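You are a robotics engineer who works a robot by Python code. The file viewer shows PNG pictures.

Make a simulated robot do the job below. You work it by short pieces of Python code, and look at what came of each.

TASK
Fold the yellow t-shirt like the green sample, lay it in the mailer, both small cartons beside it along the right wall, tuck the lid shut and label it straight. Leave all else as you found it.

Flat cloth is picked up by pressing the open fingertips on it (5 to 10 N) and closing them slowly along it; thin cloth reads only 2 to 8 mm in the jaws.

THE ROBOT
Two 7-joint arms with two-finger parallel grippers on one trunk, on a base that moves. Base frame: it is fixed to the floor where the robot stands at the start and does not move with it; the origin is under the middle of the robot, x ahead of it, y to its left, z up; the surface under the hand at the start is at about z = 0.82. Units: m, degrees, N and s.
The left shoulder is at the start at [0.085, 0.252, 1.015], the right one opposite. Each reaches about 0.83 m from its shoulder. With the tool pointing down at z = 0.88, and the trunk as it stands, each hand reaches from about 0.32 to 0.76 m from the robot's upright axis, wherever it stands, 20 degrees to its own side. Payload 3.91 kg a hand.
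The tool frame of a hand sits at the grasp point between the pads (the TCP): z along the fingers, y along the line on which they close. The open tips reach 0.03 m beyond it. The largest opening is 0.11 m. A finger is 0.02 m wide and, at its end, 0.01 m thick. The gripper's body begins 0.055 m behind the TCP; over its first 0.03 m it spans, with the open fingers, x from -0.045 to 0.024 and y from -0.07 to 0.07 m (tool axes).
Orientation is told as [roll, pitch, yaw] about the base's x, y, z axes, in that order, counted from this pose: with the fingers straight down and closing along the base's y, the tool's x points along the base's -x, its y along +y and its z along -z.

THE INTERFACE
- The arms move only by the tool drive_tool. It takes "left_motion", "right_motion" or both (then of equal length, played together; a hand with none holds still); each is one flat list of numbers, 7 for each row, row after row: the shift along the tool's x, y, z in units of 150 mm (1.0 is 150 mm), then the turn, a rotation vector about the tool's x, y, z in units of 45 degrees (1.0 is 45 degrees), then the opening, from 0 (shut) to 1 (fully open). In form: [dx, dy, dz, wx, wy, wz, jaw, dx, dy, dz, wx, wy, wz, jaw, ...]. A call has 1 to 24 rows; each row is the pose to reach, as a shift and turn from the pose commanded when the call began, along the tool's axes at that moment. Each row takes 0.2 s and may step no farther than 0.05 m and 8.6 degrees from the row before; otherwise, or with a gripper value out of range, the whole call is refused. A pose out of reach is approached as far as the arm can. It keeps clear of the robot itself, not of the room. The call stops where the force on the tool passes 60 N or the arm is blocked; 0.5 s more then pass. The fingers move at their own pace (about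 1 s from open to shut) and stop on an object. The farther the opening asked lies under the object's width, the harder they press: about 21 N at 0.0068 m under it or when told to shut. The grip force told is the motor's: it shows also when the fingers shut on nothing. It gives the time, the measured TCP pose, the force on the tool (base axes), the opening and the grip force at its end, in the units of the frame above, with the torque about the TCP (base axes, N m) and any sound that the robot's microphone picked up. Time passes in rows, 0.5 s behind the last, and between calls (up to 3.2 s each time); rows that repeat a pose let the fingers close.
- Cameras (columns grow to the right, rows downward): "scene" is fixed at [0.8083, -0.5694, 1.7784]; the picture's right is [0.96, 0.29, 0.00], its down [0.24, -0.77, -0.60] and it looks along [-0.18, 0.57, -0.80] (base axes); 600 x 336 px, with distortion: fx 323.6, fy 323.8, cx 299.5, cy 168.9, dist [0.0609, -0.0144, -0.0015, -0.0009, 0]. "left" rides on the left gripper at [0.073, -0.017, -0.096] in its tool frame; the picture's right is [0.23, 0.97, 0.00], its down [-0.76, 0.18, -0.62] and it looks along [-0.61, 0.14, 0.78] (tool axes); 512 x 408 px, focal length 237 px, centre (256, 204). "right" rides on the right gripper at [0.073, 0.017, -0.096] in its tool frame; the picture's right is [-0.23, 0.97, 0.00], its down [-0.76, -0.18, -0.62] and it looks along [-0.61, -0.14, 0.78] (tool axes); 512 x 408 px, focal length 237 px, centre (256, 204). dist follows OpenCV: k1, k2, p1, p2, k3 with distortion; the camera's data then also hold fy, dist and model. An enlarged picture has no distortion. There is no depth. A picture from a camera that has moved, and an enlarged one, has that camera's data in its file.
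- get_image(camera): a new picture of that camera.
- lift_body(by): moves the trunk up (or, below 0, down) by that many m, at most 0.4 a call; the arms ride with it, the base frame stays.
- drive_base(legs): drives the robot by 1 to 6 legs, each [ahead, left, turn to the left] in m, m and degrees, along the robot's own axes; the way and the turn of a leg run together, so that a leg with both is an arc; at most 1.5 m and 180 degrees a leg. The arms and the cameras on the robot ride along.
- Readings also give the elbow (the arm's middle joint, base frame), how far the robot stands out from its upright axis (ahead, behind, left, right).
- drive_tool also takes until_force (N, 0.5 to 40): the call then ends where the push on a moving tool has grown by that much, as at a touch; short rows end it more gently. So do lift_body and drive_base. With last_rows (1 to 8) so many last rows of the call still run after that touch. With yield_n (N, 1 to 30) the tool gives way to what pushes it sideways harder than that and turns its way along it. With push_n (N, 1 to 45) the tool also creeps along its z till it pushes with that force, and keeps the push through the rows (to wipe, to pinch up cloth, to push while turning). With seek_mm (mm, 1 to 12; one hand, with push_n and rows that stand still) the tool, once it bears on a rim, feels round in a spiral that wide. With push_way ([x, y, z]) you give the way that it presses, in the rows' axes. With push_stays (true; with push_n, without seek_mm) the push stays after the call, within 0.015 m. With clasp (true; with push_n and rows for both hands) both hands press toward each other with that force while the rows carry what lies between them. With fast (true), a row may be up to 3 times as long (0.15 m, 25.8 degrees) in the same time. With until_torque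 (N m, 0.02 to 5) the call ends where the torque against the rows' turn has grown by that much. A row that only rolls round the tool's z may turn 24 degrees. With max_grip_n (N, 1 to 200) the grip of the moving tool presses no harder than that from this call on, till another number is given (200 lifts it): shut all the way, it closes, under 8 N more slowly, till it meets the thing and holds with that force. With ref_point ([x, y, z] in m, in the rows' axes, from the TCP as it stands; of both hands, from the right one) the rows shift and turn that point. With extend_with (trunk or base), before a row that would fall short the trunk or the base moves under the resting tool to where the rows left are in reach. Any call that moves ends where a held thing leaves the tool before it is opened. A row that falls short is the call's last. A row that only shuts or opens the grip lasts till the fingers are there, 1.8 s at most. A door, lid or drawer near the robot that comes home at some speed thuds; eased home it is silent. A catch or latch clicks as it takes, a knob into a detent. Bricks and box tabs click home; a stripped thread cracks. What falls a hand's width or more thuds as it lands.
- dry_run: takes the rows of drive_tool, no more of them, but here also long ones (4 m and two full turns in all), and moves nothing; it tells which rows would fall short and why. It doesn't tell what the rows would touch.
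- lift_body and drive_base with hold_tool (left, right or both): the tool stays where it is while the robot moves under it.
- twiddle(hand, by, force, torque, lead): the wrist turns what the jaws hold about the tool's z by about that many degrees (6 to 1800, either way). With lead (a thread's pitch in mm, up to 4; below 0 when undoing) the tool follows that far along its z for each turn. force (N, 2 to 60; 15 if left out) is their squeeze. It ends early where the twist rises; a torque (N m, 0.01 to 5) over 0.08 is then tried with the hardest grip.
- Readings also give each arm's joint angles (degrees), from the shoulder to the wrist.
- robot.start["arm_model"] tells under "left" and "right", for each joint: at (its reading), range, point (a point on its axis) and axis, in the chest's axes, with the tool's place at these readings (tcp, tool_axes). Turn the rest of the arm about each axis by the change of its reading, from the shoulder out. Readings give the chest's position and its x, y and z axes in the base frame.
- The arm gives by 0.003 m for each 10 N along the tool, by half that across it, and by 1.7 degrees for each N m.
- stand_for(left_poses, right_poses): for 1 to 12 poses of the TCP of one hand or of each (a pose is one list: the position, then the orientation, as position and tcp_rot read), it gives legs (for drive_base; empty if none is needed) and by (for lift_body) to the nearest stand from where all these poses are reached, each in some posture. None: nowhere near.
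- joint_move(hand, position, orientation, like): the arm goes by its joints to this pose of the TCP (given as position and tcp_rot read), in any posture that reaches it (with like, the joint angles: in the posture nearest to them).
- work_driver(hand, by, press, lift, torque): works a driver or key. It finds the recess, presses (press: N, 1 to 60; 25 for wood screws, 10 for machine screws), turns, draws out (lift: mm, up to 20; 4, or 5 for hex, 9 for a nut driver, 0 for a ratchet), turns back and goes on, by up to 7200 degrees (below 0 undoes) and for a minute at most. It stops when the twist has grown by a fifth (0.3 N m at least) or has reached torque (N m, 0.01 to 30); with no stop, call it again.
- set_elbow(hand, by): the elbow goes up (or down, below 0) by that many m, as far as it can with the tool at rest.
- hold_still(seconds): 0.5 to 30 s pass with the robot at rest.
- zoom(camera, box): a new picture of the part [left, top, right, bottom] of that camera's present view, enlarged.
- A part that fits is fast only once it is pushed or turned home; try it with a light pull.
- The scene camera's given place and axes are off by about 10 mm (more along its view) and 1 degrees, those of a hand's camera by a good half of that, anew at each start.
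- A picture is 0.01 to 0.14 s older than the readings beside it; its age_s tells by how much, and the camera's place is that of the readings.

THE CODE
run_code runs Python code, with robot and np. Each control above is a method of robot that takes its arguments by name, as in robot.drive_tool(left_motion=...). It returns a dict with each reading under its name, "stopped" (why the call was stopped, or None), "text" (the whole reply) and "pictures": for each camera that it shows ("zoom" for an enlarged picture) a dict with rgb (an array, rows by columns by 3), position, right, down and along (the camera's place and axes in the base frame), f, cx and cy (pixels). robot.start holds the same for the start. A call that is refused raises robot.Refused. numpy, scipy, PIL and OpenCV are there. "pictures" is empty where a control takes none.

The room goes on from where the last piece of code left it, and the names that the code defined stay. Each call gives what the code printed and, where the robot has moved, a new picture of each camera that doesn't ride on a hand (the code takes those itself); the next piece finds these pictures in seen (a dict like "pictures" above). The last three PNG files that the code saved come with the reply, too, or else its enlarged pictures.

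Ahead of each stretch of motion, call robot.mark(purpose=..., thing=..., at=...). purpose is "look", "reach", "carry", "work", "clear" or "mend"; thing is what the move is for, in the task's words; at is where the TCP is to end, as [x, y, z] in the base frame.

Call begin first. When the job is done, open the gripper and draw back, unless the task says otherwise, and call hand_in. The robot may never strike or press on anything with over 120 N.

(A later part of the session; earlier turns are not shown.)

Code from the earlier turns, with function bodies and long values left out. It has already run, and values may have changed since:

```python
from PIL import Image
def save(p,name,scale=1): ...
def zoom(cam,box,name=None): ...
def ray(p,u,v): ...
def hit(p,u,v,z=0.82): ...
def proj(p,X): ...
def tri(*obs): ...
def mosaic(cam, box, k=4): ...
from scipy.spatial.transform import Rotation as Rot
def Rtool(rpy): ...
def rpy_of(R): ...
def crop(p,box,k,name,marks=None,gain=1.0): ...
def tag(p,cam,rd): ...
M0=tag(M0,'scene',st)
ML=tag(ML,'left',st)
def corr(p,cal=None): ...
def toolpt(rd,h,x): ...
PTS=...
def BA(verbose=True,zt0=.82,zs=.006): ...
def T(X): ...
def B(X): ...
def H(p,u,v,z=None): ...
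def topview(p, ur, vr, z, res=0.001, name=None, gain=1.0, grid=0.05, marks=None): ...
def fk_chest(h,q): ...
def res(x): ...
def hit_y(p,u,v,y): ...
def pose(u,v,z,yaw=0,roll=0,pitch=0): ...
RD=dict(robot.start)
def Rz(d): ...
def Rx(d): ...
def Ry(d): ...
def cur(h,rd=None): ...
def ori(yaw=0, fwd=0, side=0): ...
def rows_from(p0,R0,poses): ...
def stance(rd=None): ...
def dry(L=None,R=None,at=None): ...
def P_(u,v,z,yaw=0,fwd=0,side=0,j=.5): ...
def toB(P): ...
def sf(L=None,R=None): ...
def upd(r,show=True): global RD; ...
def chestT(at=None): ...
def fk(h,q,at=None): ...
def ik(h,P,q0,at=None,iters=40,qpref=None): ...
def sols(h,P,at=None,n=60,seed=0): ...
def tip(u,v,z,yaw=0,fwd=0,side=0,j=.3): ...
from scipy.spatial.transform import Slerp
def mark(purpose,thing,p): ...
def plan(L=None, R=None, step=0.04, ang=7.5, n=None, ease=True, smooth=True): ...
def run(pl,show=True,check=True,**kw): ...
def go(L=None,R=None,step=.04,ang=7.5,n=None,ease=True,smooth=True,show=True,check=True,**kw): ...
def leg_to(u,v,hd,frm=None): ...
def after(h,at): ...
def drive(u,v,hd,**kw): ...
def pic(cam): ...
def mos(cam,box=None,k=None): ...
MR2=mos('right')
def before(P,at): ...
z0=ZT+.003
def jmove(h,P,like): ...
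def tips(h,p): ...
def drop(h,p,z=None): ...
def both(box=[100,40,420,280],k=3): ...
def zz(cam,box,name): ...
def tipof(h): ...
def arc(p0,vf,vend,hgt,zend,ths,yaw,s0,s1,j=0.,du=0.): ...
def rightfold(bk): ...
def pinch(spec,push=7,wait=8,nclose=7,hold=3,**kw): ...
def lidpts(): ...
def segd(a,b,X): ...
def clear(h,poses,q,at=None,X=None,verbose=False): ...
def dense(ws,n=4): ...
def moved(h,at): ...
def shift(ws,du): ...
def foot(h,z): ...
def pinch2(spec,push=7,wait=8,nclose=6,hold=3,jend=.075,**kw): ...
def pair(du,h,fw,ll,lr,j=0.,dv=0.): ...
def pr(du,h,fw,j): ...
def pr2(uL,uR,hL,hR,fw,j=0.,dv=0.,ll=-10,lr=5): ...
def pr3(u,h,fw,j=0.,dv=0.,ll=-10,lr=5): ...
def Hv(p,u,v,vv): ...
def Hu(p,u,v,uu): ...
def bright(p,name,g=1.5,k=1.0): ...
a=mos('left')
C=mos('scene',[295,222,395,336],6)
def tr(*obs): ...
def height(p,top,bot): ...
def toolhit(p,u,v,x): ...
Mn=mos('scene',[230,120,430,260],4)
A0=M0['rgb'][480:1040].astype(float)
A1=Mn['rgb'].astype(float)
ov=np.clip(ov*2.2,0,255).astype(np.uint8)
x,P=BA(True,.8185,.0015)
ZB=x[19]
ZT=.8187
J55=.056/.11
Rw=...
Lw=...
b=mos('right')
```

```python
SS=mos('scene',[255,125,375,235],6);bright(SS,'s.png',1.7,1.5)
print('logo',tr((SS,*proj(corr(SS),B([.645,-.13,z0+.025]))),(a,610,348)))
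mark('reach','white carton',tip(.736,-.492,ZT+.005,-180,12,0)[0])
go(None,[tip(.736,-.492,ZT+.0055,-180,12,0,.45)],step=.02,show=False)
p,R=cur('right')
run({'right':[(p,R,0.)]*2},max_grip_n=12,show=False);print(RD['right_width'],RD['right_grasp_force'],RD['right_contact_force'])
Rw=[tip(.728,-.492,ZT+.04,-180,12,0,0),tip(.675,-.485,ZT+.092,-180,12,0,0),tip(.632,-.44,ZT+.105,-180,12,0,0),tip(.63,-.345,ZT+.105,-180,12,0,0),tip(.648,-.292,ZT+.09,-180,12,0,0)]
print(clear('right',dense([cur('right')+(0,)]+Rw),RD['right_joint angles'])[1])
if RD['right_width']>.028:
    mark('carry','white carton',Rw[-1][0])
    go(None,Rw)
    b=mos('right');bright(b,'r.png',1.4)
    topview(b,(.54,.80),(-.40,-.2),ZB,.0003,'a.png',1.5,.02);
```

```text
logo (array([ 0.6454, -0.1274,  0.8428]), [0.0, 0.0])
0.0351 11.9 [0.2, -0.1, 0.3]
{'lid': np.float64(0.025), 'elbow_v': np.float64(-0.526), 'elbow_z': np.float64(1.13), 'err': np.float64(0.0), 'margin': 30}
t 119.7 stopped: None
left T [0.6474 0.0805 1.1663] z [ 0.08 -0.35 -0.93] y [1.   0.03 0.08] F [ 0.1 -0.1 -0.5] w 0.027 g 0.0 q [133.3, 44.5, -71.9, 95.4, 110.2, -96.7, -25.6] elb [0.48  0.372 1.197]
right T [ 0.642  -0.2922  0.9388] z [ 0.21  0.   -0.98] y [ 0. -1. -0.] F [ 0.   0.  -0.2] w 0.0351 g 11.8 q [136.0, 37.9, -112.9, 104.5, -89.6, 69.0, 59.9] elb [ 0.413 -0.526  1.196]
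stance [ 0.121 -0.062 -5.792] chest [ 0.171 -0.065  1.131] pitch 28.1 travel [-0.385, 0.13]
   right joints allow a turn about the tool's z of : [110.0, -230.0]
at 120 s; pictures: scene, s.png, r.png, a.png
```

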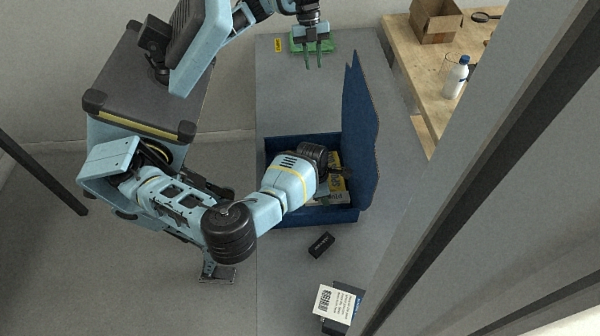

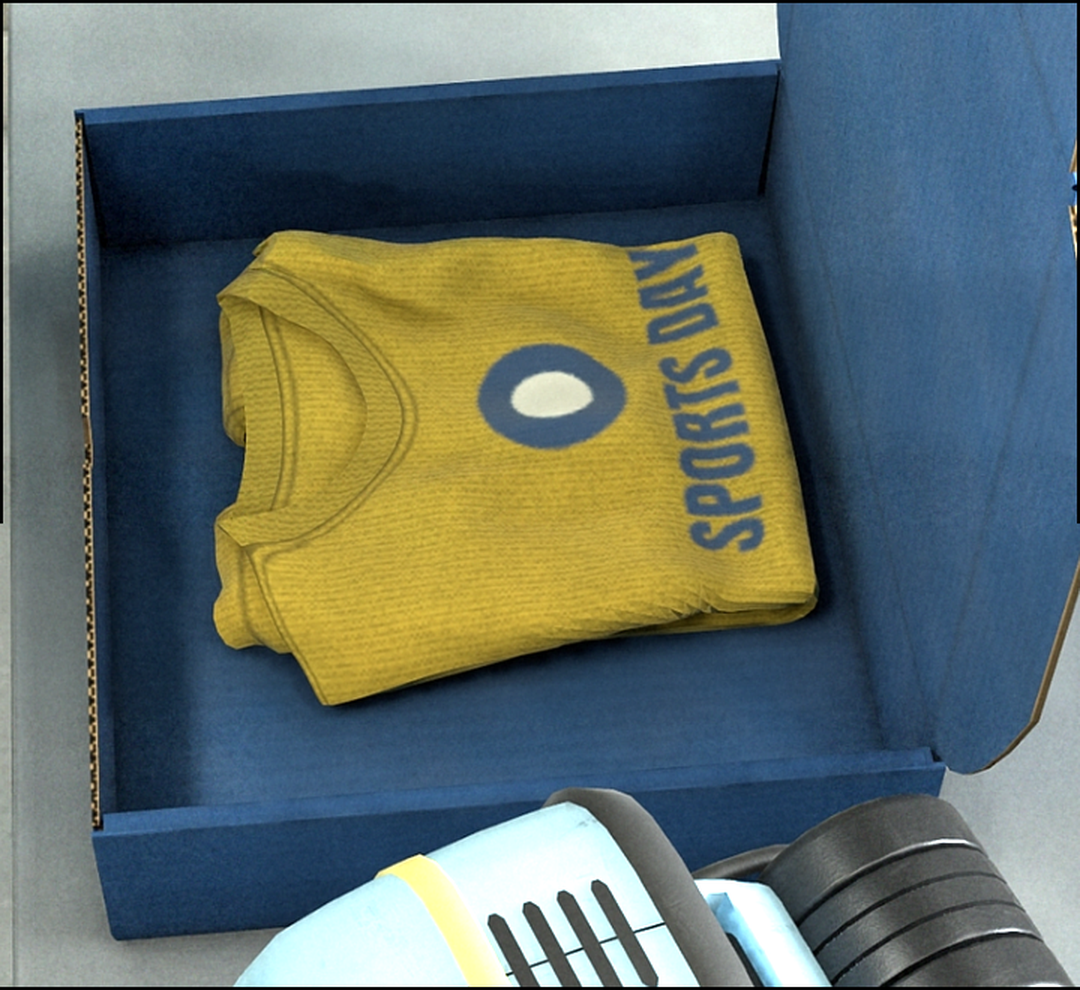

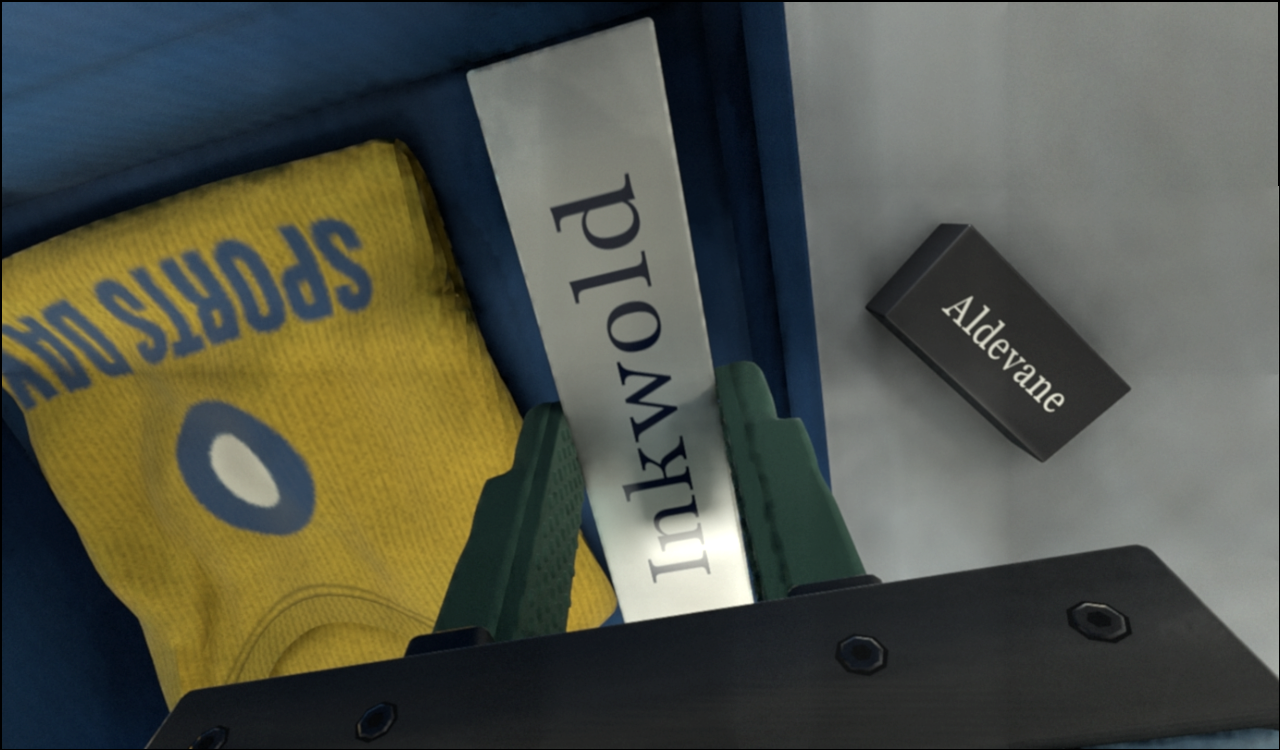

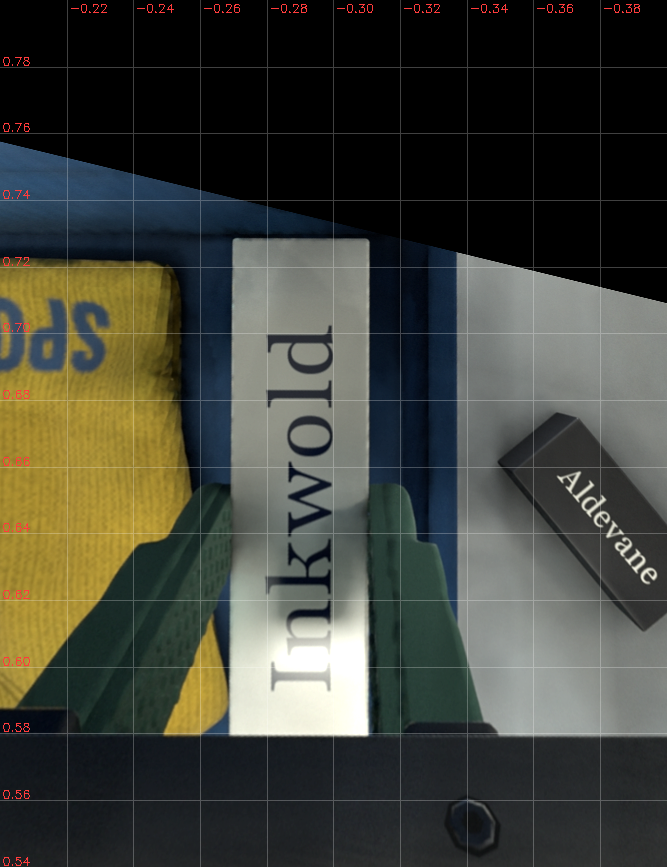

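```python
print('black',[H(b,u,v,ZT+.022) for u,v in[(886,317),(969,224),(1132,389),(1043,462)]])
mark('carry','white carton',tip(.661,-.2925,ZT+.0085,-180,12,0)[0])
go(None,[tip(.659,-.2925,ZT+.05,-180,12,0,0),tip(.661,-.2925,ZT+.016,-180,12,0,0)],step=.03,show=False)
print(RD['right_contact_force'])
r=go(None,[tip(.661,-.2925,ZT+.005,-180,12,0,0)],step=.004,ease=False,until_force=2.0,show=False);print(r['stopped'],tipof('right')-[0,0,ZT],RD['right_contact_force'])
```

```text
black [array([ 0.6455, -0.3705,  0.8407]), array([ 0.6682, -0.3963,  0.8407]), array([ 0.6033, -0.4506,  0.8407]), array([ 0.5813, -0.4235,  0.8407])]
[0.1, 0.0, -0.2]
t 122.1 stopped: stopped in row 3 (right hand): the force on the tool changed by as much as was asked; the commanded pose now lies on the row's line, as far along as the tool got
left T [0.6475 0.0808 1.1662] z [ 0.08 -0.35 -0.93] y [1.   0.03 0.08] F [ 0.5  0.1 -0.4] w 0.027 g 0.1 q [133.2, 44.6, -71.9, 95.5, 110.2, -96.7, -25.6] elb [0.48  0.372 1.197]
right T [ 0.6549 -0.2926  0.8575] z [ 0.21 -0.01 -0.98] y [-0.01 -1.    0.01] F [-0.1  0.3  0.4] w 0.0351 g 12.5 q [127.7, 34.7, -116.8, 99.5, -96.9, 61.9, 61.7] elb [ 0.433 -0.512  1.157]
stance [ 0.121 -0.062 -5.792] chest [ 0.171 -0.065  1.131] pitch 28.1 travel [-0.386, 0.129]
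   right joints allow a turn about the tool's z of : [110.0, -230.0]
   stopped in row 3 (right hand) : the force on the tool changed by as much as was asked; the commanded pose now lies on the row's line, as far along as the tool got
stopped in row 3 (right hand): the force on the tool changed by as much as was asked; the commanded pose now lies on the row's line, as far along as the tool got [ 0.6612 -0.2928  0.0095] [-0.2, 0.2, 0.4]
at 122 s; pictures: scene
```

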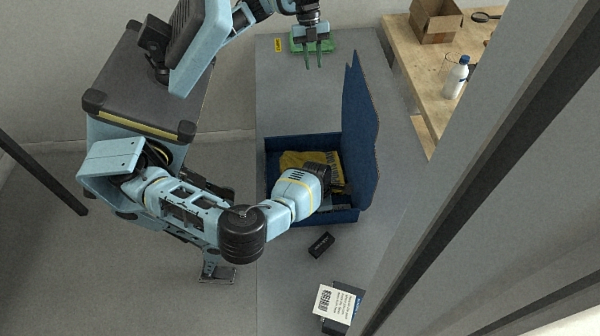

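```python
J42=.0425/.11
p,R=cur('right')
mark('clear','white carton',p+[0,0,.09])
run({'right':[(p,R,J42),(p,R,J42)]},show=False)
go(None,[tip(.659,-.2925,ZT+.05,-180,12,0,J42),tip(.65,-.297,ZT+.098,-177,10,0,J42)],step=.035,show=False)
b=mos('right');topview(b,(.54,.78),(-.46,-.2),ZT+.02,.0003,'a.png',1.5,.02);
Rw=[tip(.635,-.36,ZT+.105,-160,5,0,J55),tip(.626,-.405,ZT+.07,-143,0,0,J55),tip(.625,-.410,ZT+.035,-140,0,0,J55)]
print(clear('right',dense([cur('right')+(0,)]+Rw),RD['right_joint angles'])[1])
mark('reach','black carton',Rw[-1][0])
go(None,Rw,show=False)
b=mos('right');topview(b,(.54,.72),(-.5,-.32),ZT+.022,.0003,'r.png',1.2,.02,foot('right',ZT+.005));
```

```text
{'lid': np.float64(0.016), 'elbow_v': np.float64(-0.526), 'elbow_z': np.float64(1.159), 'err': np.float64(0.0), 'margin': 32}
at 126 s; pictures: scene, a.png, r.png
```

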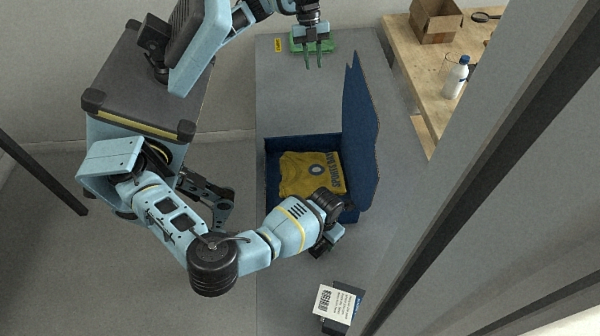

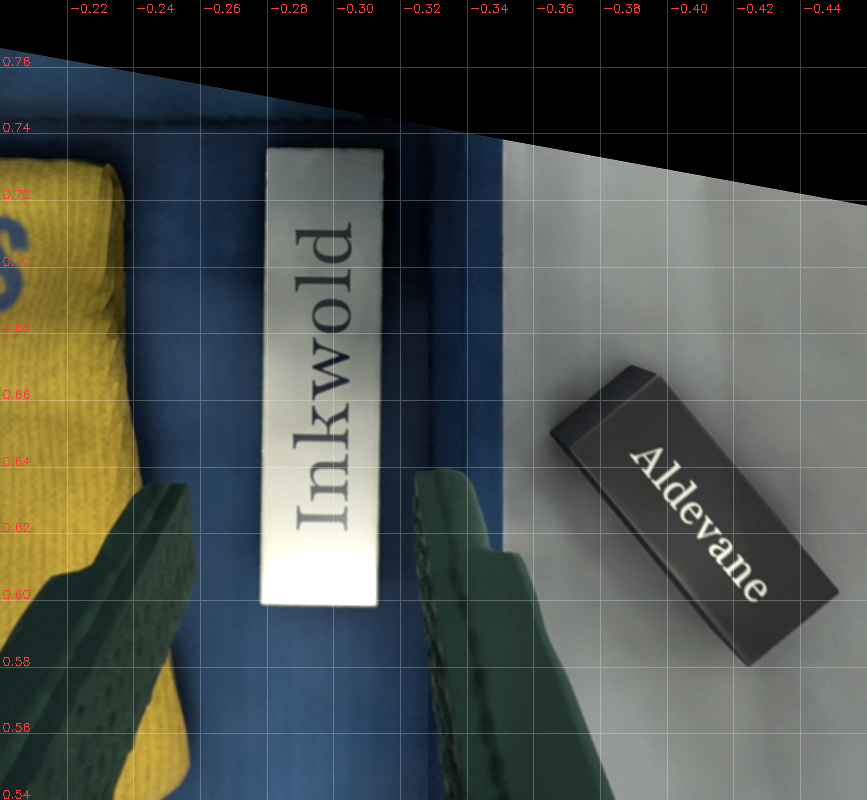

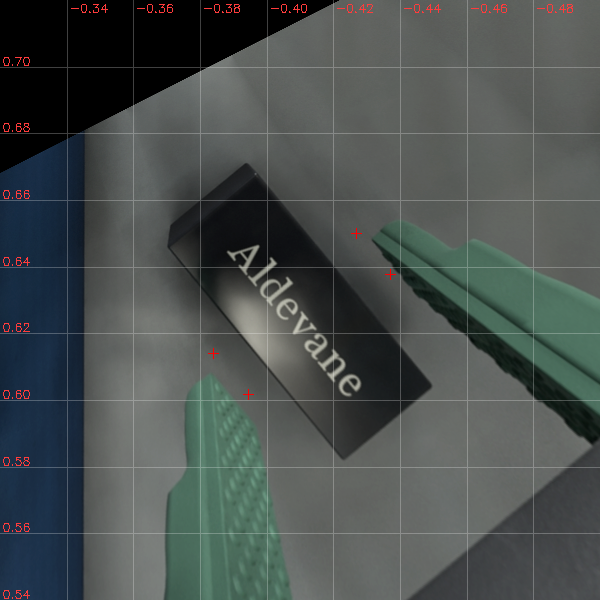

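```python
mark('reach','black carton',tip(.6255,-.410,ZT+.007,-140)[0])
go(None,[tip(.6255,-.410,ZT+.007,-140,0,0,.45)],step=.02,show=False)
p,R=cur('right')
run({'right':[(p,R,0.)]*2},max_grip_n=12,show=False);print(RD['right_width'],RD['right_grasp_force'])
assert RD['right_width']>.028
Rw=[tip(.622,-.41,ZT+.05,-142,0,0,0),tip(.605,-.395,ZT+.10,-152,0,0,0),tip(.56,-.33,ZT+.108,-172,0,0,0),tip(.544,-.2935,ZT+.085,-180,0,0,0),tip(.544,-.2935,ZT+.017,-180,0,0,0)]
mark('carry','black carton',tip(.544,-.2935,ZT+.011,-180)[0])
go(None,Rw,step=.035,show=False);print(RD['right_contact_force'])
r=go(None,[tip(.544,-.2935,ZT+.006,-180,0,0,0)],step=.004,ease=False,until_force=2.0,show=False);print(tipof('right')-[0,0,ZT])
bright(pic('right'),'r.png',1.4,2)
```

```text
0.0351 12.1
[0.0, 0.0, -0.1]
t 131.8 stopped: stopped in row 3 (right hand): the force on the tool changed by as much as was asked; the commanded pose now lies on the row's line, as far along as the tool got
left T [0.6475 0.0807 1.1661] z [ 0.08 -0.35 -0.93] y [1.   0.03 0.08] F [ 0.1 -0.2 -0.3] w 0.027 g 0.0 q [133.1, 44.6, -71.9, 95.5, 110.2, -96.6, -25.6] elb [0.48  0.372 1.198]
right T [ 0.5437 -0.2932  0.859 ] z [ 0. -0. -1.] y [-0. -1.  0.] F [ 0.3 -0.   0. ] w 0.0351 g 12.3 q [129.9, 41.7, -117.8, 116.8, -91.2, 68.5, 67.6] elb [ 0.406 -0.545  1.163]
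stance [ 0.121 -0.062 -5.792] chest [ 0.171 -0.065  1.131] pitch 28.1 travel [-0.386, 0.128]
   right joints allow a turn about the tool's z of : [100.0, -240.0]
   stopped in row 3 (right hand) : the force on the tool changed by as much as was asked; the commanded pose now lies on the row's line, as far along as the tool got
[ 0.5438 -0.2933  0.0103]
at 132 s; pictures: scene, r.png
```

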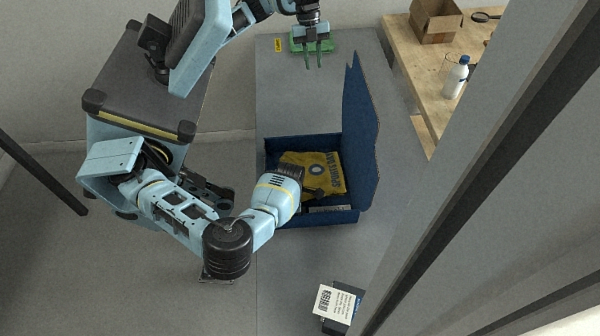

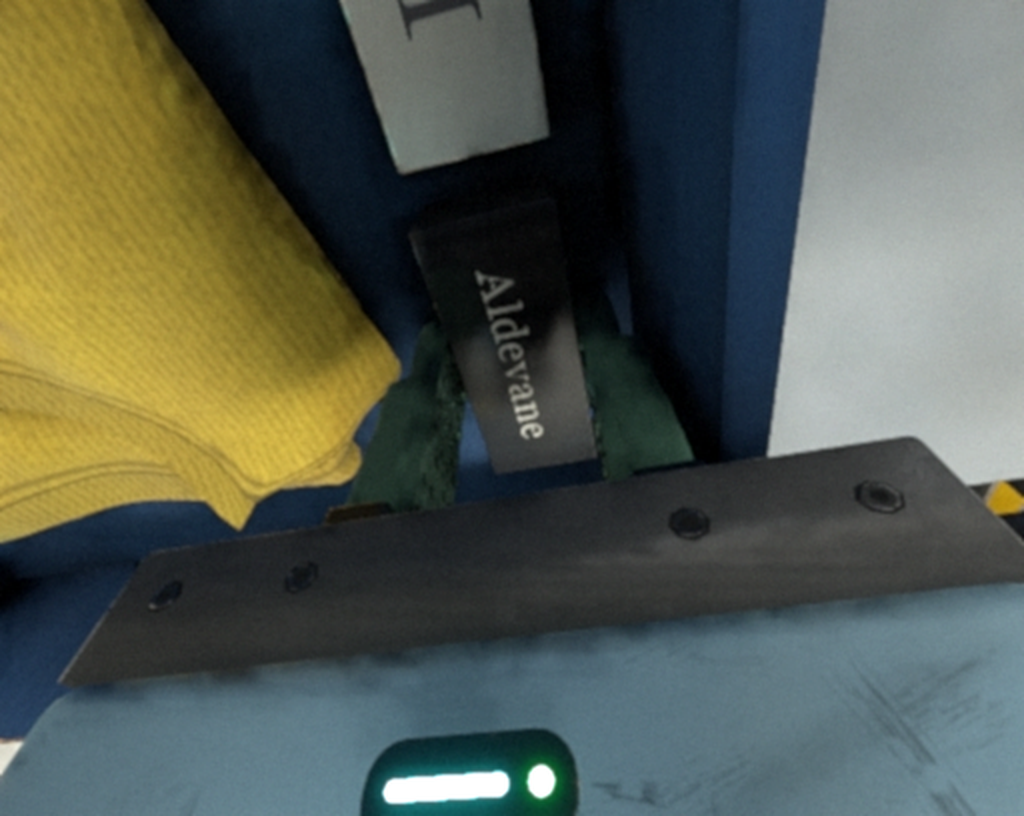

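```python
p,R=cur('right')
mark('clear','black carton',p+[0,0,.12])
run({'right':[(p,R,J42),(p,R,J42)]},show=False)
go(None,[tip(.544,-.293,ZT+.06,-180,0,0,J42),tip(.55,-.30,ZT+.13,-172,3,3,.33)],step=.035,show=False,max_grip_n=200)
b=mos('right');topview(b,(.45,.78),(-.36,-.1),ZT+.02,.0003,'r.png',1.5,.02)
for nm,uv in dict(RcreaseTop=(577,585),RflapTop=(595,703),RflapLow=(559,820),Rround=(535,842),Rbase=(517,835),LcreaseTop=(482,275),LflapTop=(464,252),Lflaplow=(447,400),frontL=(498,200),frontL2=(490,215),frontR=(594,492),frontR2=(588,465)).items(): print(nm,Hu(M0,*uv,.7525))
a=mos('left');bright(a,'l.png',1.3)
```

```text
RcreaseTop [ 0.7525 -0.3248  1.1837]
RflapTop [ 0.7525 -0.3937  1.1557]
RflapLow [ 0.7525 -0.3937  1.0211]
Rround [ 0.7525 -0.3673  0.946 ]
Rbase [ 0.7525 -0.3329  0.8975]
LcreaseTop [ 0.7525 -0.0059  1.1795]
LflapTop [0.7525 0.0595 1.155 ]
Lflaplow [0.7525 0.0586 1.0017]
frontL [ 0.7525 -0.0227  1.2537]
frontL2 [ 0.7525 -0.0062  1.2311]
frontR [ 0.7525 -0.3153  1.2533]
frontR2 [ 0.7525 -0.2973  1.2573]
at 134 s; pictures: scene, r.png, l.png
```

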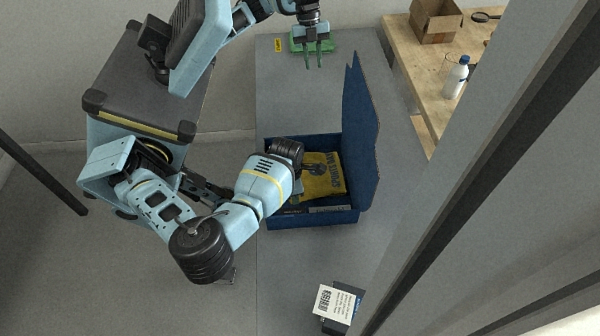

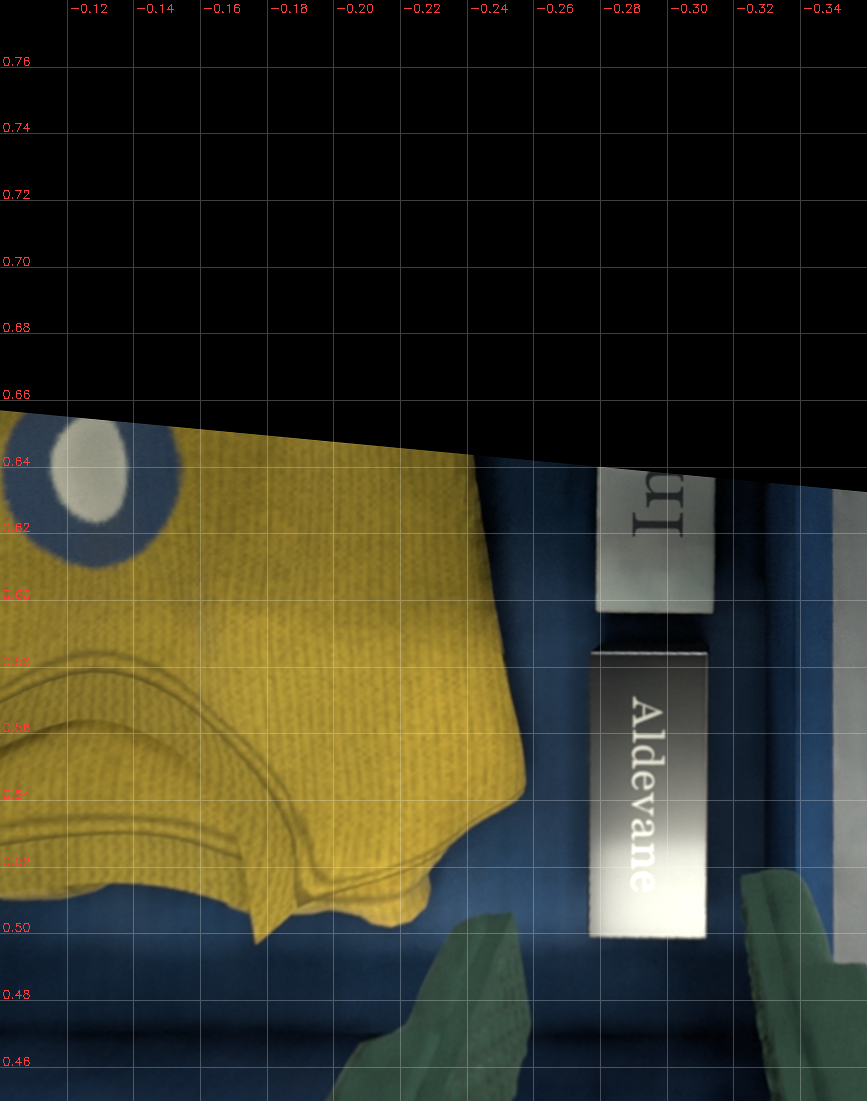

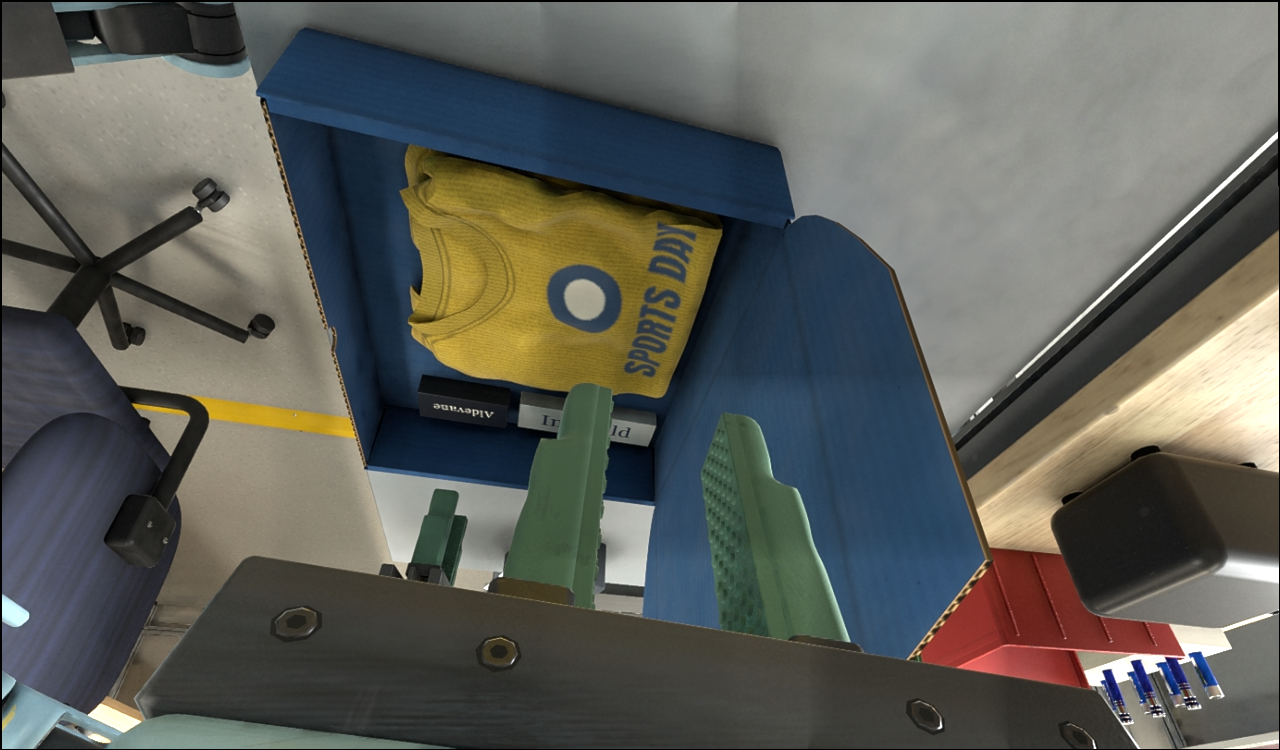

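```python
print('Lflap top',tr((a,990,562),(M0,464,252)),'low',tr((a,892,270),(M0,447,400)),Hu(a,892,270,.7525),'base',Hu(a,787,225,.7525),Hu(a,800,330,.7525))
UH,ZH,SL=.7525,.8955,.288;VCL,VCR=-.0125,-.3245
def front_fork(beta,back=0,j=.064,r=.045,v=-.045,lam=50,uc=None):
    M=Ry(-beta);R=M@ori(-90,0,-lam);t=np.array([uc or UH,v,ZH+SL])+M@np.array([0,0,r])
    return (t-(.03+back)*R[:,2],R,j)
def side_fork(h,th,back=0,j=.064,r=.047,z=1.095,lam=55,lag=0,uc=None):
    s=1 if h=='left' else -1
    R=Rz(s*(th-lag))@ori(-90,0,-s*lam);t=np.array([uc or UH,VCL if s>0 else VCR,z])+Rz(s*th)@np.array([0,s*r,0])
    return (t-(.03+back)*R[:,2],R,j)
for at in[(.13,-.16,-2),(.14,-.15,0),(.12,-.168,0)]:
    Lw=[front_fork(0,.06)]+[front_fork(b) for b in(0,30,60,90,115,140)]+[front_fork(120,.06),side_fork('left',0,.05)]+[side_fork('left',t) for t in(0,30,60,85)]+[side_fork('left',125,lag=35,j=.3)]
    Rw=[side_fork('right',0,.05)]*9+[side_fork('right',t) for t in(0,30,60,85)]+[side_fork('right',125,lag=35,j=.3)]
    print(at,dry(Lw,Rw,at)['text'][:500])
    for h,w in(('left',Lw),('right',Rw)): print('   ',clear(h,dense([moved(h,at)]+w,3),RD[h+'_joint angles'],at)[1])
```

```text
Lflap top (array([0.7525, 0.0588, 1.1556]), [0.0002, 0.0002]) low (array([0.7546, 0.0512, 1.0109]), [0.0047, 0.0047]) [0.7525 0.058  1.0227] base [ 0.7525 -0.0061  0.8959] [ 0.7525 -0.0126  0.9809]
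(0.13, -0.16, -2) every row is in reach
    {'lid': np.float64(-0.012), 'elbow_v': np.float64(0.386), 'elbow_z': np.float64(0.967), 'err': np.float64(0.142), 'margin': 2}
    {'lid': np.float64(-0.01), 'elbow_v': np.float64(-0.589), 'elbow_z': np.float64(1.155), 'err': np.float64(0.0), 'margin': 21}
(0.14, -0.15, 0) every row is in reach
    {'lid': np.float64(-0.012), 'elbow_v': np.float64(0.394), 'elbow_z': np.float64(0.957), 'err': np.float64(0.171), 'margin': 2}
    {'lid': np.float64(-0.01), 'elbow_v': np.float64(-0.594), 'elbow_z': np.float64(1.156), 'err': np.float64(0.0), 'margin': 16}
(0.12, -0.168, 0) left hand would fall short: row 9, 12, 13, 14 (row 9: joint 1, 3 at its end (1 is at the shoulder); short by 0.066 m and 69.0 degrees; another posture of the arm reaches the last pose; with extend_with the robot looks for a place from which the rows are in reach)
    {'lid': np.float64(-0.012), 'elbow_v': np.float64(0.375), 'elbow_z': np.float64(0.999), 'err': np.float64(0.132), 'margin': 2}
    {'lid': np.float64(-0.01), 'elbow_v': np.float64(-0.591), 'elbow_z': np.float64(1.156), 'err': np.float64(0.0), 'margin': 21}
at 134 s; pictures: scene
```

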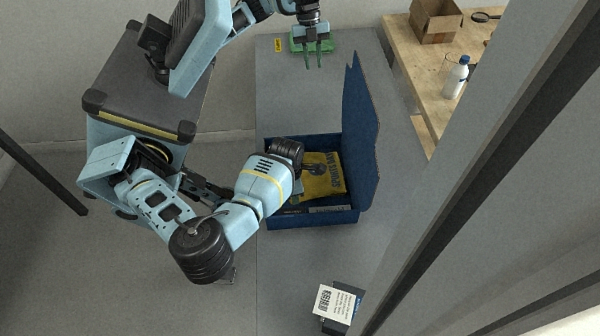

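```python
p=pic('scene'); save(p['rgb'],'s.png') if False else None
print(stance(), cur('left'), cur('right'))
```

```text
(np.float64(0.12050265224426084), np.float64(-0.061538937284444074), np.float64(-5.792164704336958)) (array([0.6475, 0.0807, 1.1662]), array([[-0.0018,  0.9967,  0.0809],
       [ 0.9373,  0.0298, -0.3473],
       [-0.3486,  0.0752, -0.9343]])) (array([ 0.5482, -0.3012,  0.9789]), array([[ 0.9887,  0.1398,  0.0532],
       [ 0.1373, -0.9894,  0.0479],
       [ 0.0593, -0.0401, -0.9974]]))
at 134 s; pictures: none, as the robot has not moved
```

```python
S=mos('scene');save(S,'a.png')
pl=pic('left');bright(pl,'b.png',1.3,2)
pr=pic('right');bright(pr,'c.png',1.3,2)
```

```text
at 134 s; pictures: a.png, b.png, c.png
```

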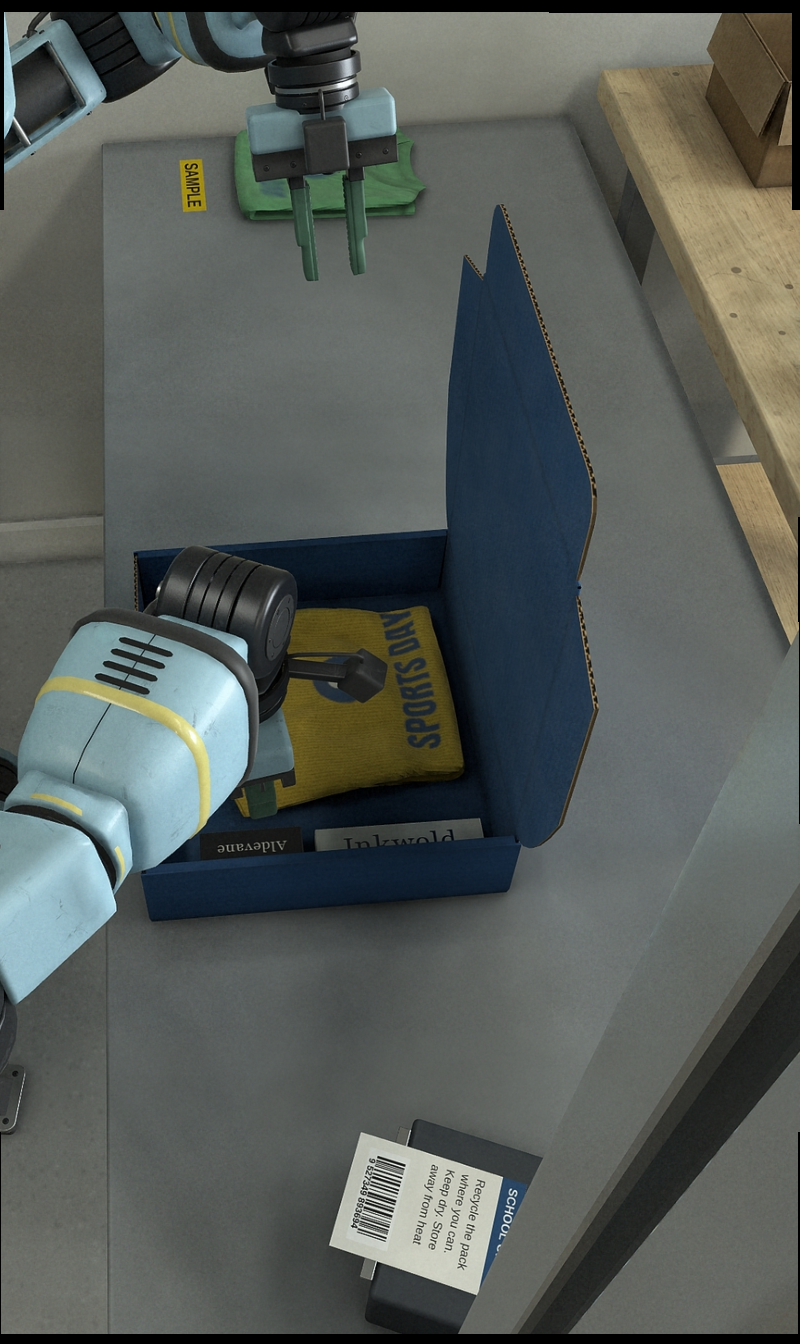

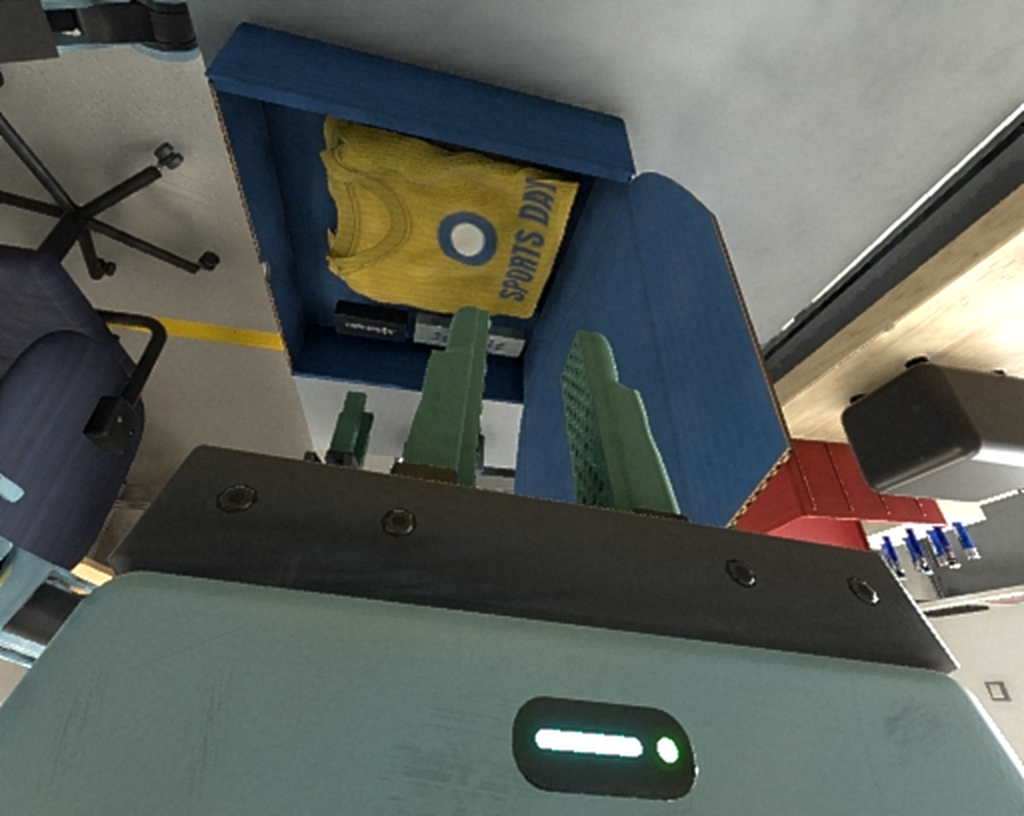

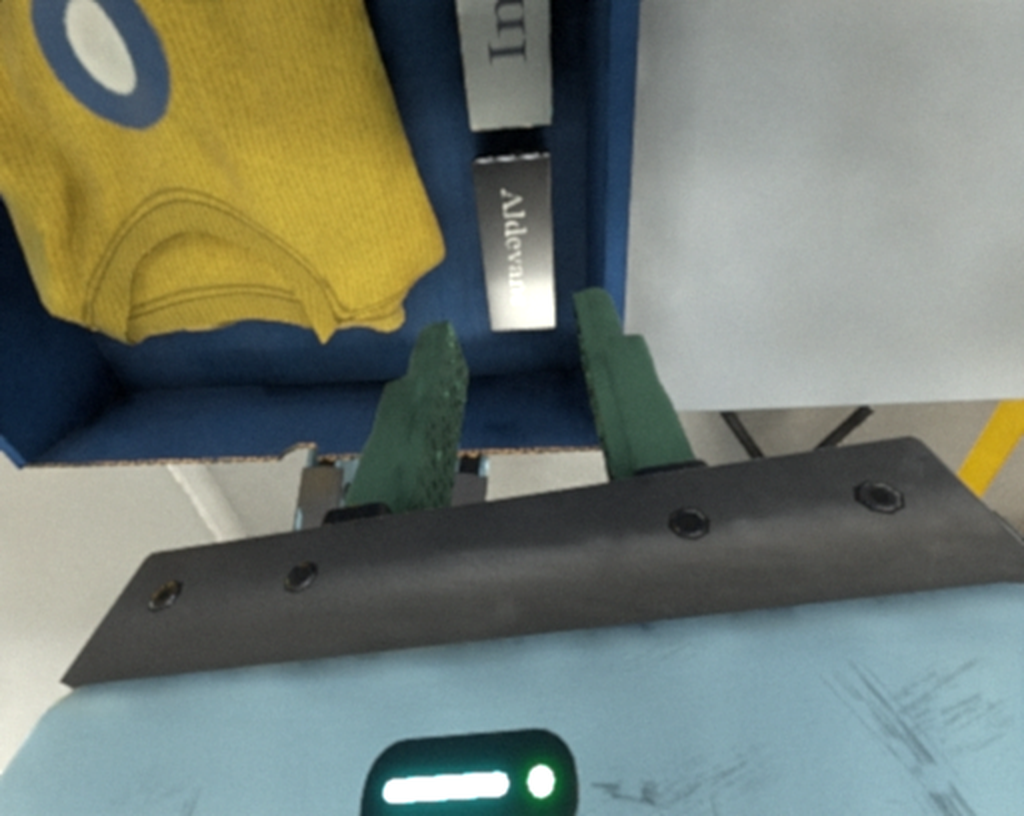

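```python
np.set_printoptions(suppress=True,linewidth=200,precision=4)
at=(0.13,-0.16,-2)
q=np.array(RD['left_joint angles'])
ws=[moved('left',at),front_fork(0,.07,.2),front_fork(0)]+[front_fork(b) for b in (30,60,90,120,140)]+[front_fork(140,.06)]
q2,info=clear('left',dense(ws,3),q,at,verbose=True);print(info)
```

```text
[0.646 0.017 1.166] [133.  45. -72.  96. 110. -97. -26.] [0.46 0.3  1.2 ] 0.065 0.0
      [0.682 0.022 1.208] [133.  41. -68.  81. 115. -97. -35.] [0.47 0.28 1.2 ] 0.042 0.0
      [0.717 0.027 1.251] [135.  36. -65.  64. 119. -99. -43.] [0.48 0.25 1.21] 0.037 0.0
      [0.752 0.032 1.293] [ 138.   26.  -63.   38.  122. -104.  -55.] [0.5  0.2  1.24] 0.058 0.0
      [0.752 0.014 1.278] [ 136.   27.  -63.   44.  123. -101.  -52.] [0.5  0.21 1.23] 0.034 0.0
      [ 0.752 -0.004  1.263] [133.  28. -63.  49. 123. -97. -50.] [0.5  0.21 1.22] 0.011 0.0
      [ 0.752 -0.022  1.248] [131.  28. -63.  53. 122. -94. -49.] [0.51 0.21 1.21] -0.012 0.0
      [ 0.742 -0.022  1.245] [129.  34. -62.  66. 119. -86. -50.] [0.5  0.24 1.19] -0.011 0.0
      [ 0.731 -0.022  1.242] [127.  39. -61.  77. 115. -78. -52.] [0.48 0.27 1.18] -0.004 0.0
      [ 0.72  -0.022  1.239] [125.  43. -60.  87. 111. -71. -53.] [0.47 0.29 1.17] 0.007 0.0
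      [ 0.713 -0.022  1.231] [122.  47. -60.  96. 106. -63. -56.] [0.46 0.31 1.16] 0.017 0.0
      [ 0.705 -0.022  1.223] [119.  51. -59. 103. 100. -55. -58.] [0.44 0.33 1.14] 0.028 0.0
      [ 0.697 -0.022  1.216] [116.  55. -59. 110.  93. -47. -59.] [0.43 0.34 1.13] 0.038 0.0
      [ 0.694 -0.022  1.205] [112.  58. -60. 115.  84. -38. -61.] [0.42 0.35 1.12] 0.043 0.0
      [ 0.691 -0.022  1.194] [108.  60. -60. 119.  74. -29. -62.] [0.41 0.36 1.1 ] 0.048 0.0
      [ 0.688 -0.022  1.184] [102.  61. -59. 121.  61. -21. -61.] [0.4  0.36 1.09] 0.048 0.0
      [ 0.691 -0.022  1.173] [ 94.  60. -56. 121.  48. -14. -60.] [0.39 0.36 1.06] 0.041 0.0
      [ 0.694 -0.022  1.162] [ 86.  58. -51. 120.  36.  -7. -62.] [0.39 0.35 1.03] 0.036 0.0
      [ 0.697 -0.022  1.151] [ 78.  54. -46. 117.  28.   1. -67.] [0.39 0.34 1.  ] 0.03 0.0
      [ 0.702 -0.022  1.146] [ 76.  52. -45. 114.  24.   7. -71.] [0.39 0.33 0.99] 0.023 0.0
      [ 0.706 -0.022  1.14 ] [ 74.  49. -44. 110.  20.  14. -75.] [0.4  0.32 0.98] 0.015 0.0
      [ 0.711 -0.022  1.134] [ 73.  47. -44. 106.  17.  20. -79.] [0.4  0.31 0.97] 0.007 0.0
      [ 0.703 -0.007  1.124] [ 70.  49. -42. 107.  18.  22. -79.] [0.39 0.32 0.97] 0.015 0.0
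      [0.695 0.009 1.115] [ 67.  52. -41. 108.  18.  25. -80.] [0.37 0.33 0.96] 0.023 0.0
      [0.686 0.024 1.105] [ 64.  54. -39. 108.  19.  27. -80.] [0.36 0.34 0.96] 0.032 0.0
{'lid': np.float64(-0.012), 'elbow_v': np.float64(0.363), 'elbow_z': np.float64(0.964), 'err': np.float64(0.0), 'margin': 11}
at 134 s; pictures: none, as the robot has not moved
```

```python
ws=[front_fork(140,.06),side_fork('left',0,.08,.2),side_fork('left',0)]+[side_fork('left',t) for t in (30,60,85)]+[side_fork('left',125,lag=35,j=.3)]
q3,info=clear('left',dense(ws,3),q2,at,verbose=True);print(info)
qr=np.array(RD['right_joint angles'])
ws=[moved('right',at),side_fork('right',0,.08,.2),side_fork('right',0)]+[side_fork('right',t) for t in (30,60,85)]+[side_fork('right',125,lag=35,j=.3)]
q4,info=clear('right',dense(ws,3),qr,at,verbose=True);print(info)
```

```text
[0.686 0.024 1.105] [ 64.  54. -39. 108.  19.  27. -80.] [0.36 0.34 0.96] 0.032 0.0
      [0.708 0.057 1.123] [116.  72. -89. 114.  26.   9. -28.] [0.35 0.39 1.12] 0.034 0.0
      [0.73  0.091 1.14 ] [ 162.   60. -134.   96.  -13.   36.   62.] [0.36 0.36 1.23] 0.036 0.0
      [0.752 0.125 1.158] [ 154.   39. -140.   55.    1.   85.   90.] [0.44 0.28 1.26] 0.062 0.0
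      [0.752 0.103 1.143] [ 154.   39. -140.   60.    1.   80.   90.] [0.44 0.28 1.26] 0.037 0.0
      [0.752 0.081 1.128] [ 154.   39. -140.   63.    2.   76.   90.] [0.45 0.28 1.26] 0.013 0.0
      [0.752 0.059 1.112] [ 153.   38. -139.   66.    2.   72.   90.] [0.45 0.27 1.26] -0.009 0.0
      [0.741 0.056 1.112] [ 160.   42. -143.   80.    1.   57.   97.] [0.42 0.29 1.28] -0.009 0.0
      [0.729 0.053 1.112] [ 165.   47. -144.   91.   -5.   43.  107.] [0.4  0.31 1.28] -0.002 0.0
      [0.717 0.049 1.112] [ 165.   49. -144.   97.   -9.   33.  115.] [0.39 0.32 1.28] 0.01 0.024
      [0.708 0.041 1.112] [ 165.   49. -144.  104.  -19.   19.  130.] [0.39 0.33 1.27] 0.02 0.042
      [0.699 0.032 1.112] [ 165.   50. -144.  109.  -44.   10.  160.] [0.39 0.33 1.27] 0.032 0.058
      [0.691 0.023 1.112] [ 165.   49. -144.  109.  -39.    9.  160.] [0.39 0.32 1.28] 0.046 0.087
      [0.687 0.013 1.112] [ 165.   48. -144.  108.  -34.    7.  160.] [0.39 0.32 1.28] 0.052 0.114
      [0.684 0.004 1.112] [ 165.   46. -144.  108.  -29.    3.  160.] [0.4  0.31 1.28] 0.057 0.143
      [ 0.681 -0.006  1.112] [ 167.   39. -126.  126.   59.  -59.   95.] [0.41 0.28 1.31] 0.061 0.0
      [ 0.684 -0.017  1.112] [ 166.   36. -125.  125.   60.  -61.   97.] [0.42 0.26 1.32] 0.058 0.0
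      [ 0.687 -0.028  1.112] [ 165.   33. -124.  123.   60.  -63.   99.] [0.42 0.25 1.32] 0.056 0.0
      [ 0.689 -0.039  1.112] [ 164.   31. -124.  121.   61.  -64.  101.] [0.43 0.23 1.33] 0.053 0.0
{'lid': np.float64(-0.009), 'elbow_v': np.float64(0.395), 'elbow_z': np.float64(0.965), 'err': np.float64(0.143), 'margin': 3}
      [ 0.573 -0.371  0.979] [ 142.   47. -110.  119.  -79.   77.   54.] [ 0.41 -0.65  1.21] 0.074 0.0
      [ 0.633 -0.401  1.039] [ 140.   56. -102.  109.  -71.   71.   13.] [ 0.38 -0.68  1.19] 0.037 0.0
      [ 0.693 -0.431  1.098] [134.  55. -92.  87. -53.  73. -32.] [ 0.39 -0.68  1.18] 0.041 0.0
      [ 0.752 -0.462  1.158] [130.  39. -82.  44. -39.  97. -74.] [ 0.46 -0.61  1.18] 0.061 0.0
      [ 0.752 -0.44   1.143] [128.  40. -82.  50. -39.  92. -72.] [ 0.45 -0.61  1.17] 0.036 0.0
      [ 0.752 -0.418  1.128] [126.  40. -83.  55. -39.  88. -71.] [ 0.45 -0.61  1.16] 0.012 0.0
      [ 0.752 -0.396  1.112] [125.  40. -83.  59. -40.  83. -70.] [ 0.46 -0.61  1.16] -0.01 0.0
      [ 0.741 -0.393  1.112] [125.  47. -84.  73. -43.  70. -59.] [ 0.43 -0.64  1.16] -0.01 0.0
      [ 0.729 -0.39   1.112] [128.  53. -87.  86. -48.  59. -46.] [ 0.4  -0.67  1.16] -0.002 0.0
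      [ 0.717 -0.386  1.112] [132.  57. -92.  96. -57.  49. -30.] [ 0.38 -0.68  1.17] 0.01 0.0
      [ 0.708 -0.378  1.112] [138.  59. -98. 105. -71.  41.  -9.] [ 0.37 -0.69  1.18] 0.019 0.0
      [ 0.699 -0.369  1.112] [ 144.   59. -104.  112.  -89.   39.   17.] [ 0.36 -0.69  1.2 ] 0.032 0.0
      [ 0.691 -0.36   1.112] [ 147.   57. -107.  118. -106.   43.   42.] [ 0.37 -0.68  1.21] 0.046 0.0
      [ 0.687 -0.35   1.112] [ 148.   53. -107.  121. -116.   50.   59.] [ 0.38 -0.67  1.22] 0.052 0.0
      [ 0.684 -0.341  1.112] [ 148.   49. -106.  123. -121.   59.   72.] [ 0.39 -0.65  1.24] 0.057 0.0
      [ 0.681 -0.331  1.112] [ 149.   44. -106.  123. -124.   68.   83.] [ 0.41 -0.63  1.25] 0.061 0.0
      [ 0.684 -0.32   1.112] [ 149.   41. -106.  122. -124.   70.   86.] [ 0.42 -0.62  1.25] 0.058 0.0
      [ 0.687 -0.309  1.112] [ 148.   38. -106.  121. -124.   72.   88.] [ 0.43 -0.6   1.26] 0.056 0.0
      [ 0.689 -0.298  1.112] [ 148.   35. -106.  119. -124.   74.   90.] [ 0.44 -0.59  1.26] 0.053 0.0
{'lid': np.float64(-0.01), 'elbow_v': np.float64(-0.589), 'elbow_z': np.float64(1.156), 'err': np.float64(0.0), 'margin': 18}
at 134 s; pictures: none, as the robot has not moved
```

```python
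at=(0.135,-0.155,-1)
Pin=front_fork(0,.07,.22)
ws=[moved('left',at),Pin,front_fork(0)]+[front_fork(b) for b in (30,60,90,130)]+[front_fork(95),front_fork(95,.06,.2),side_fork('left',0,.08,.2),side_fork('left',0)]+[side_fork('left',t) for t in (30,60,85)]+[side_fork('left',125,lag=35,j=.3)]
q2,info=clear('left',dense(ws,4),np.array(RD['left_joint angles']),at);print(q2.round(),info)
d=dry(L=ws[1:],at=at);print(d['text'][:600])
wr=[side_fork('right',0,.08,.2),side_fork('right',0)]+[side_fork('right',t) for t in (30,60,85)]+[side_fork('right',125,lag=35,j=.3)]
d2=dry(R=wr,at=at);print(d2['text'][:600])
if 'fall short' not in d['text'] and 'fall short' not in d2['text']:
    mark('reach','mailer lid, front flap',Pin[0])
    drive(*at)
    p,R=cur('left')
    mid=(np.array([p[0]+.035,0.035,1.25]),Slerp([0,1],Rot.from_matrix([R,Pin[1]]))(.55).as_matrix(),.22)
    go(L=[mid,Pin])
    pl=mos('left');save(pl,'b.png')
    S=mos('scene');save(S,'a.png')
```

```text
[ 148.   35. -104.  121.   57.  -79.   93.] {'lid': np.float64(-0.012), 'elbow_v': np.float64(0.404), 'elbow_z': np.float64(0.978), 'err': np.float64(0.0), 'margin': 11}
every row is in reach
every row is in reach
t 135.8 stopped: None
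left T [0.6489 0.0286 1.1664] z [ 0.11 -0.34 -0.93] y [0.99 0.11 0.08] F [-0.  -0.3 -0.4] w 0.027 g 0.0 q [133.2, 44.5, -71.9, 95.5, 110.2, -96.7, -25.6] elb [0.457 0.305 1.197]
right T [ 0.5823 -0.3607  0.9785] z [ 0.05  0.05 -1.  ] y [ 0.22 -0.97 -0.04] F [0.1 0.1 0.2] w 0.036 g 0.0 q [141.6, 47.4, -109.7, 118.8, -78.5, 77.0, 54.2] elb [ 0.425 -0.638  1.21 ]
stance [ 0.138 -0.157 -0.792] chest [ 0.186 -0.156  1.131] pitch 28.1 travel [-0.386, 0.129]
t 137.4 stopped: None
left T [0.7517 0.0316 1.2927] z [-0.   -0.77 -0.64] y [ 1. -0.  0.] F [ 0.  0. -1.] w 0.0241 g 0.0 q [137.6, 25.0, -61.6, 38.9, 122.0, -103.9, -53.7] elb [0.5   0.208 1.239]
right T [ 0.5821 -0.3603  0.9788] z [ 0.05  0.05 -1.  ] y [ 0.22 -0.97 -0.04] F [0.1 0.1 0.2] w 0.036 g 0.0 q [141.7, 47.4, -109.7, 118.8, -78.5, 77.1, 54.3] elb [ 0.425 -0.638  1.21 ]
stance [ 0.137 -0.157 -0.792] chest [ 0.186 -0.156  1.131] pitch 28.1 travel [-0.386, 0.129]
   left joints allow a turn about the tool's z of : [120.0, -230.0]
at 137 s; pictures: scene, b.png, a.png
```

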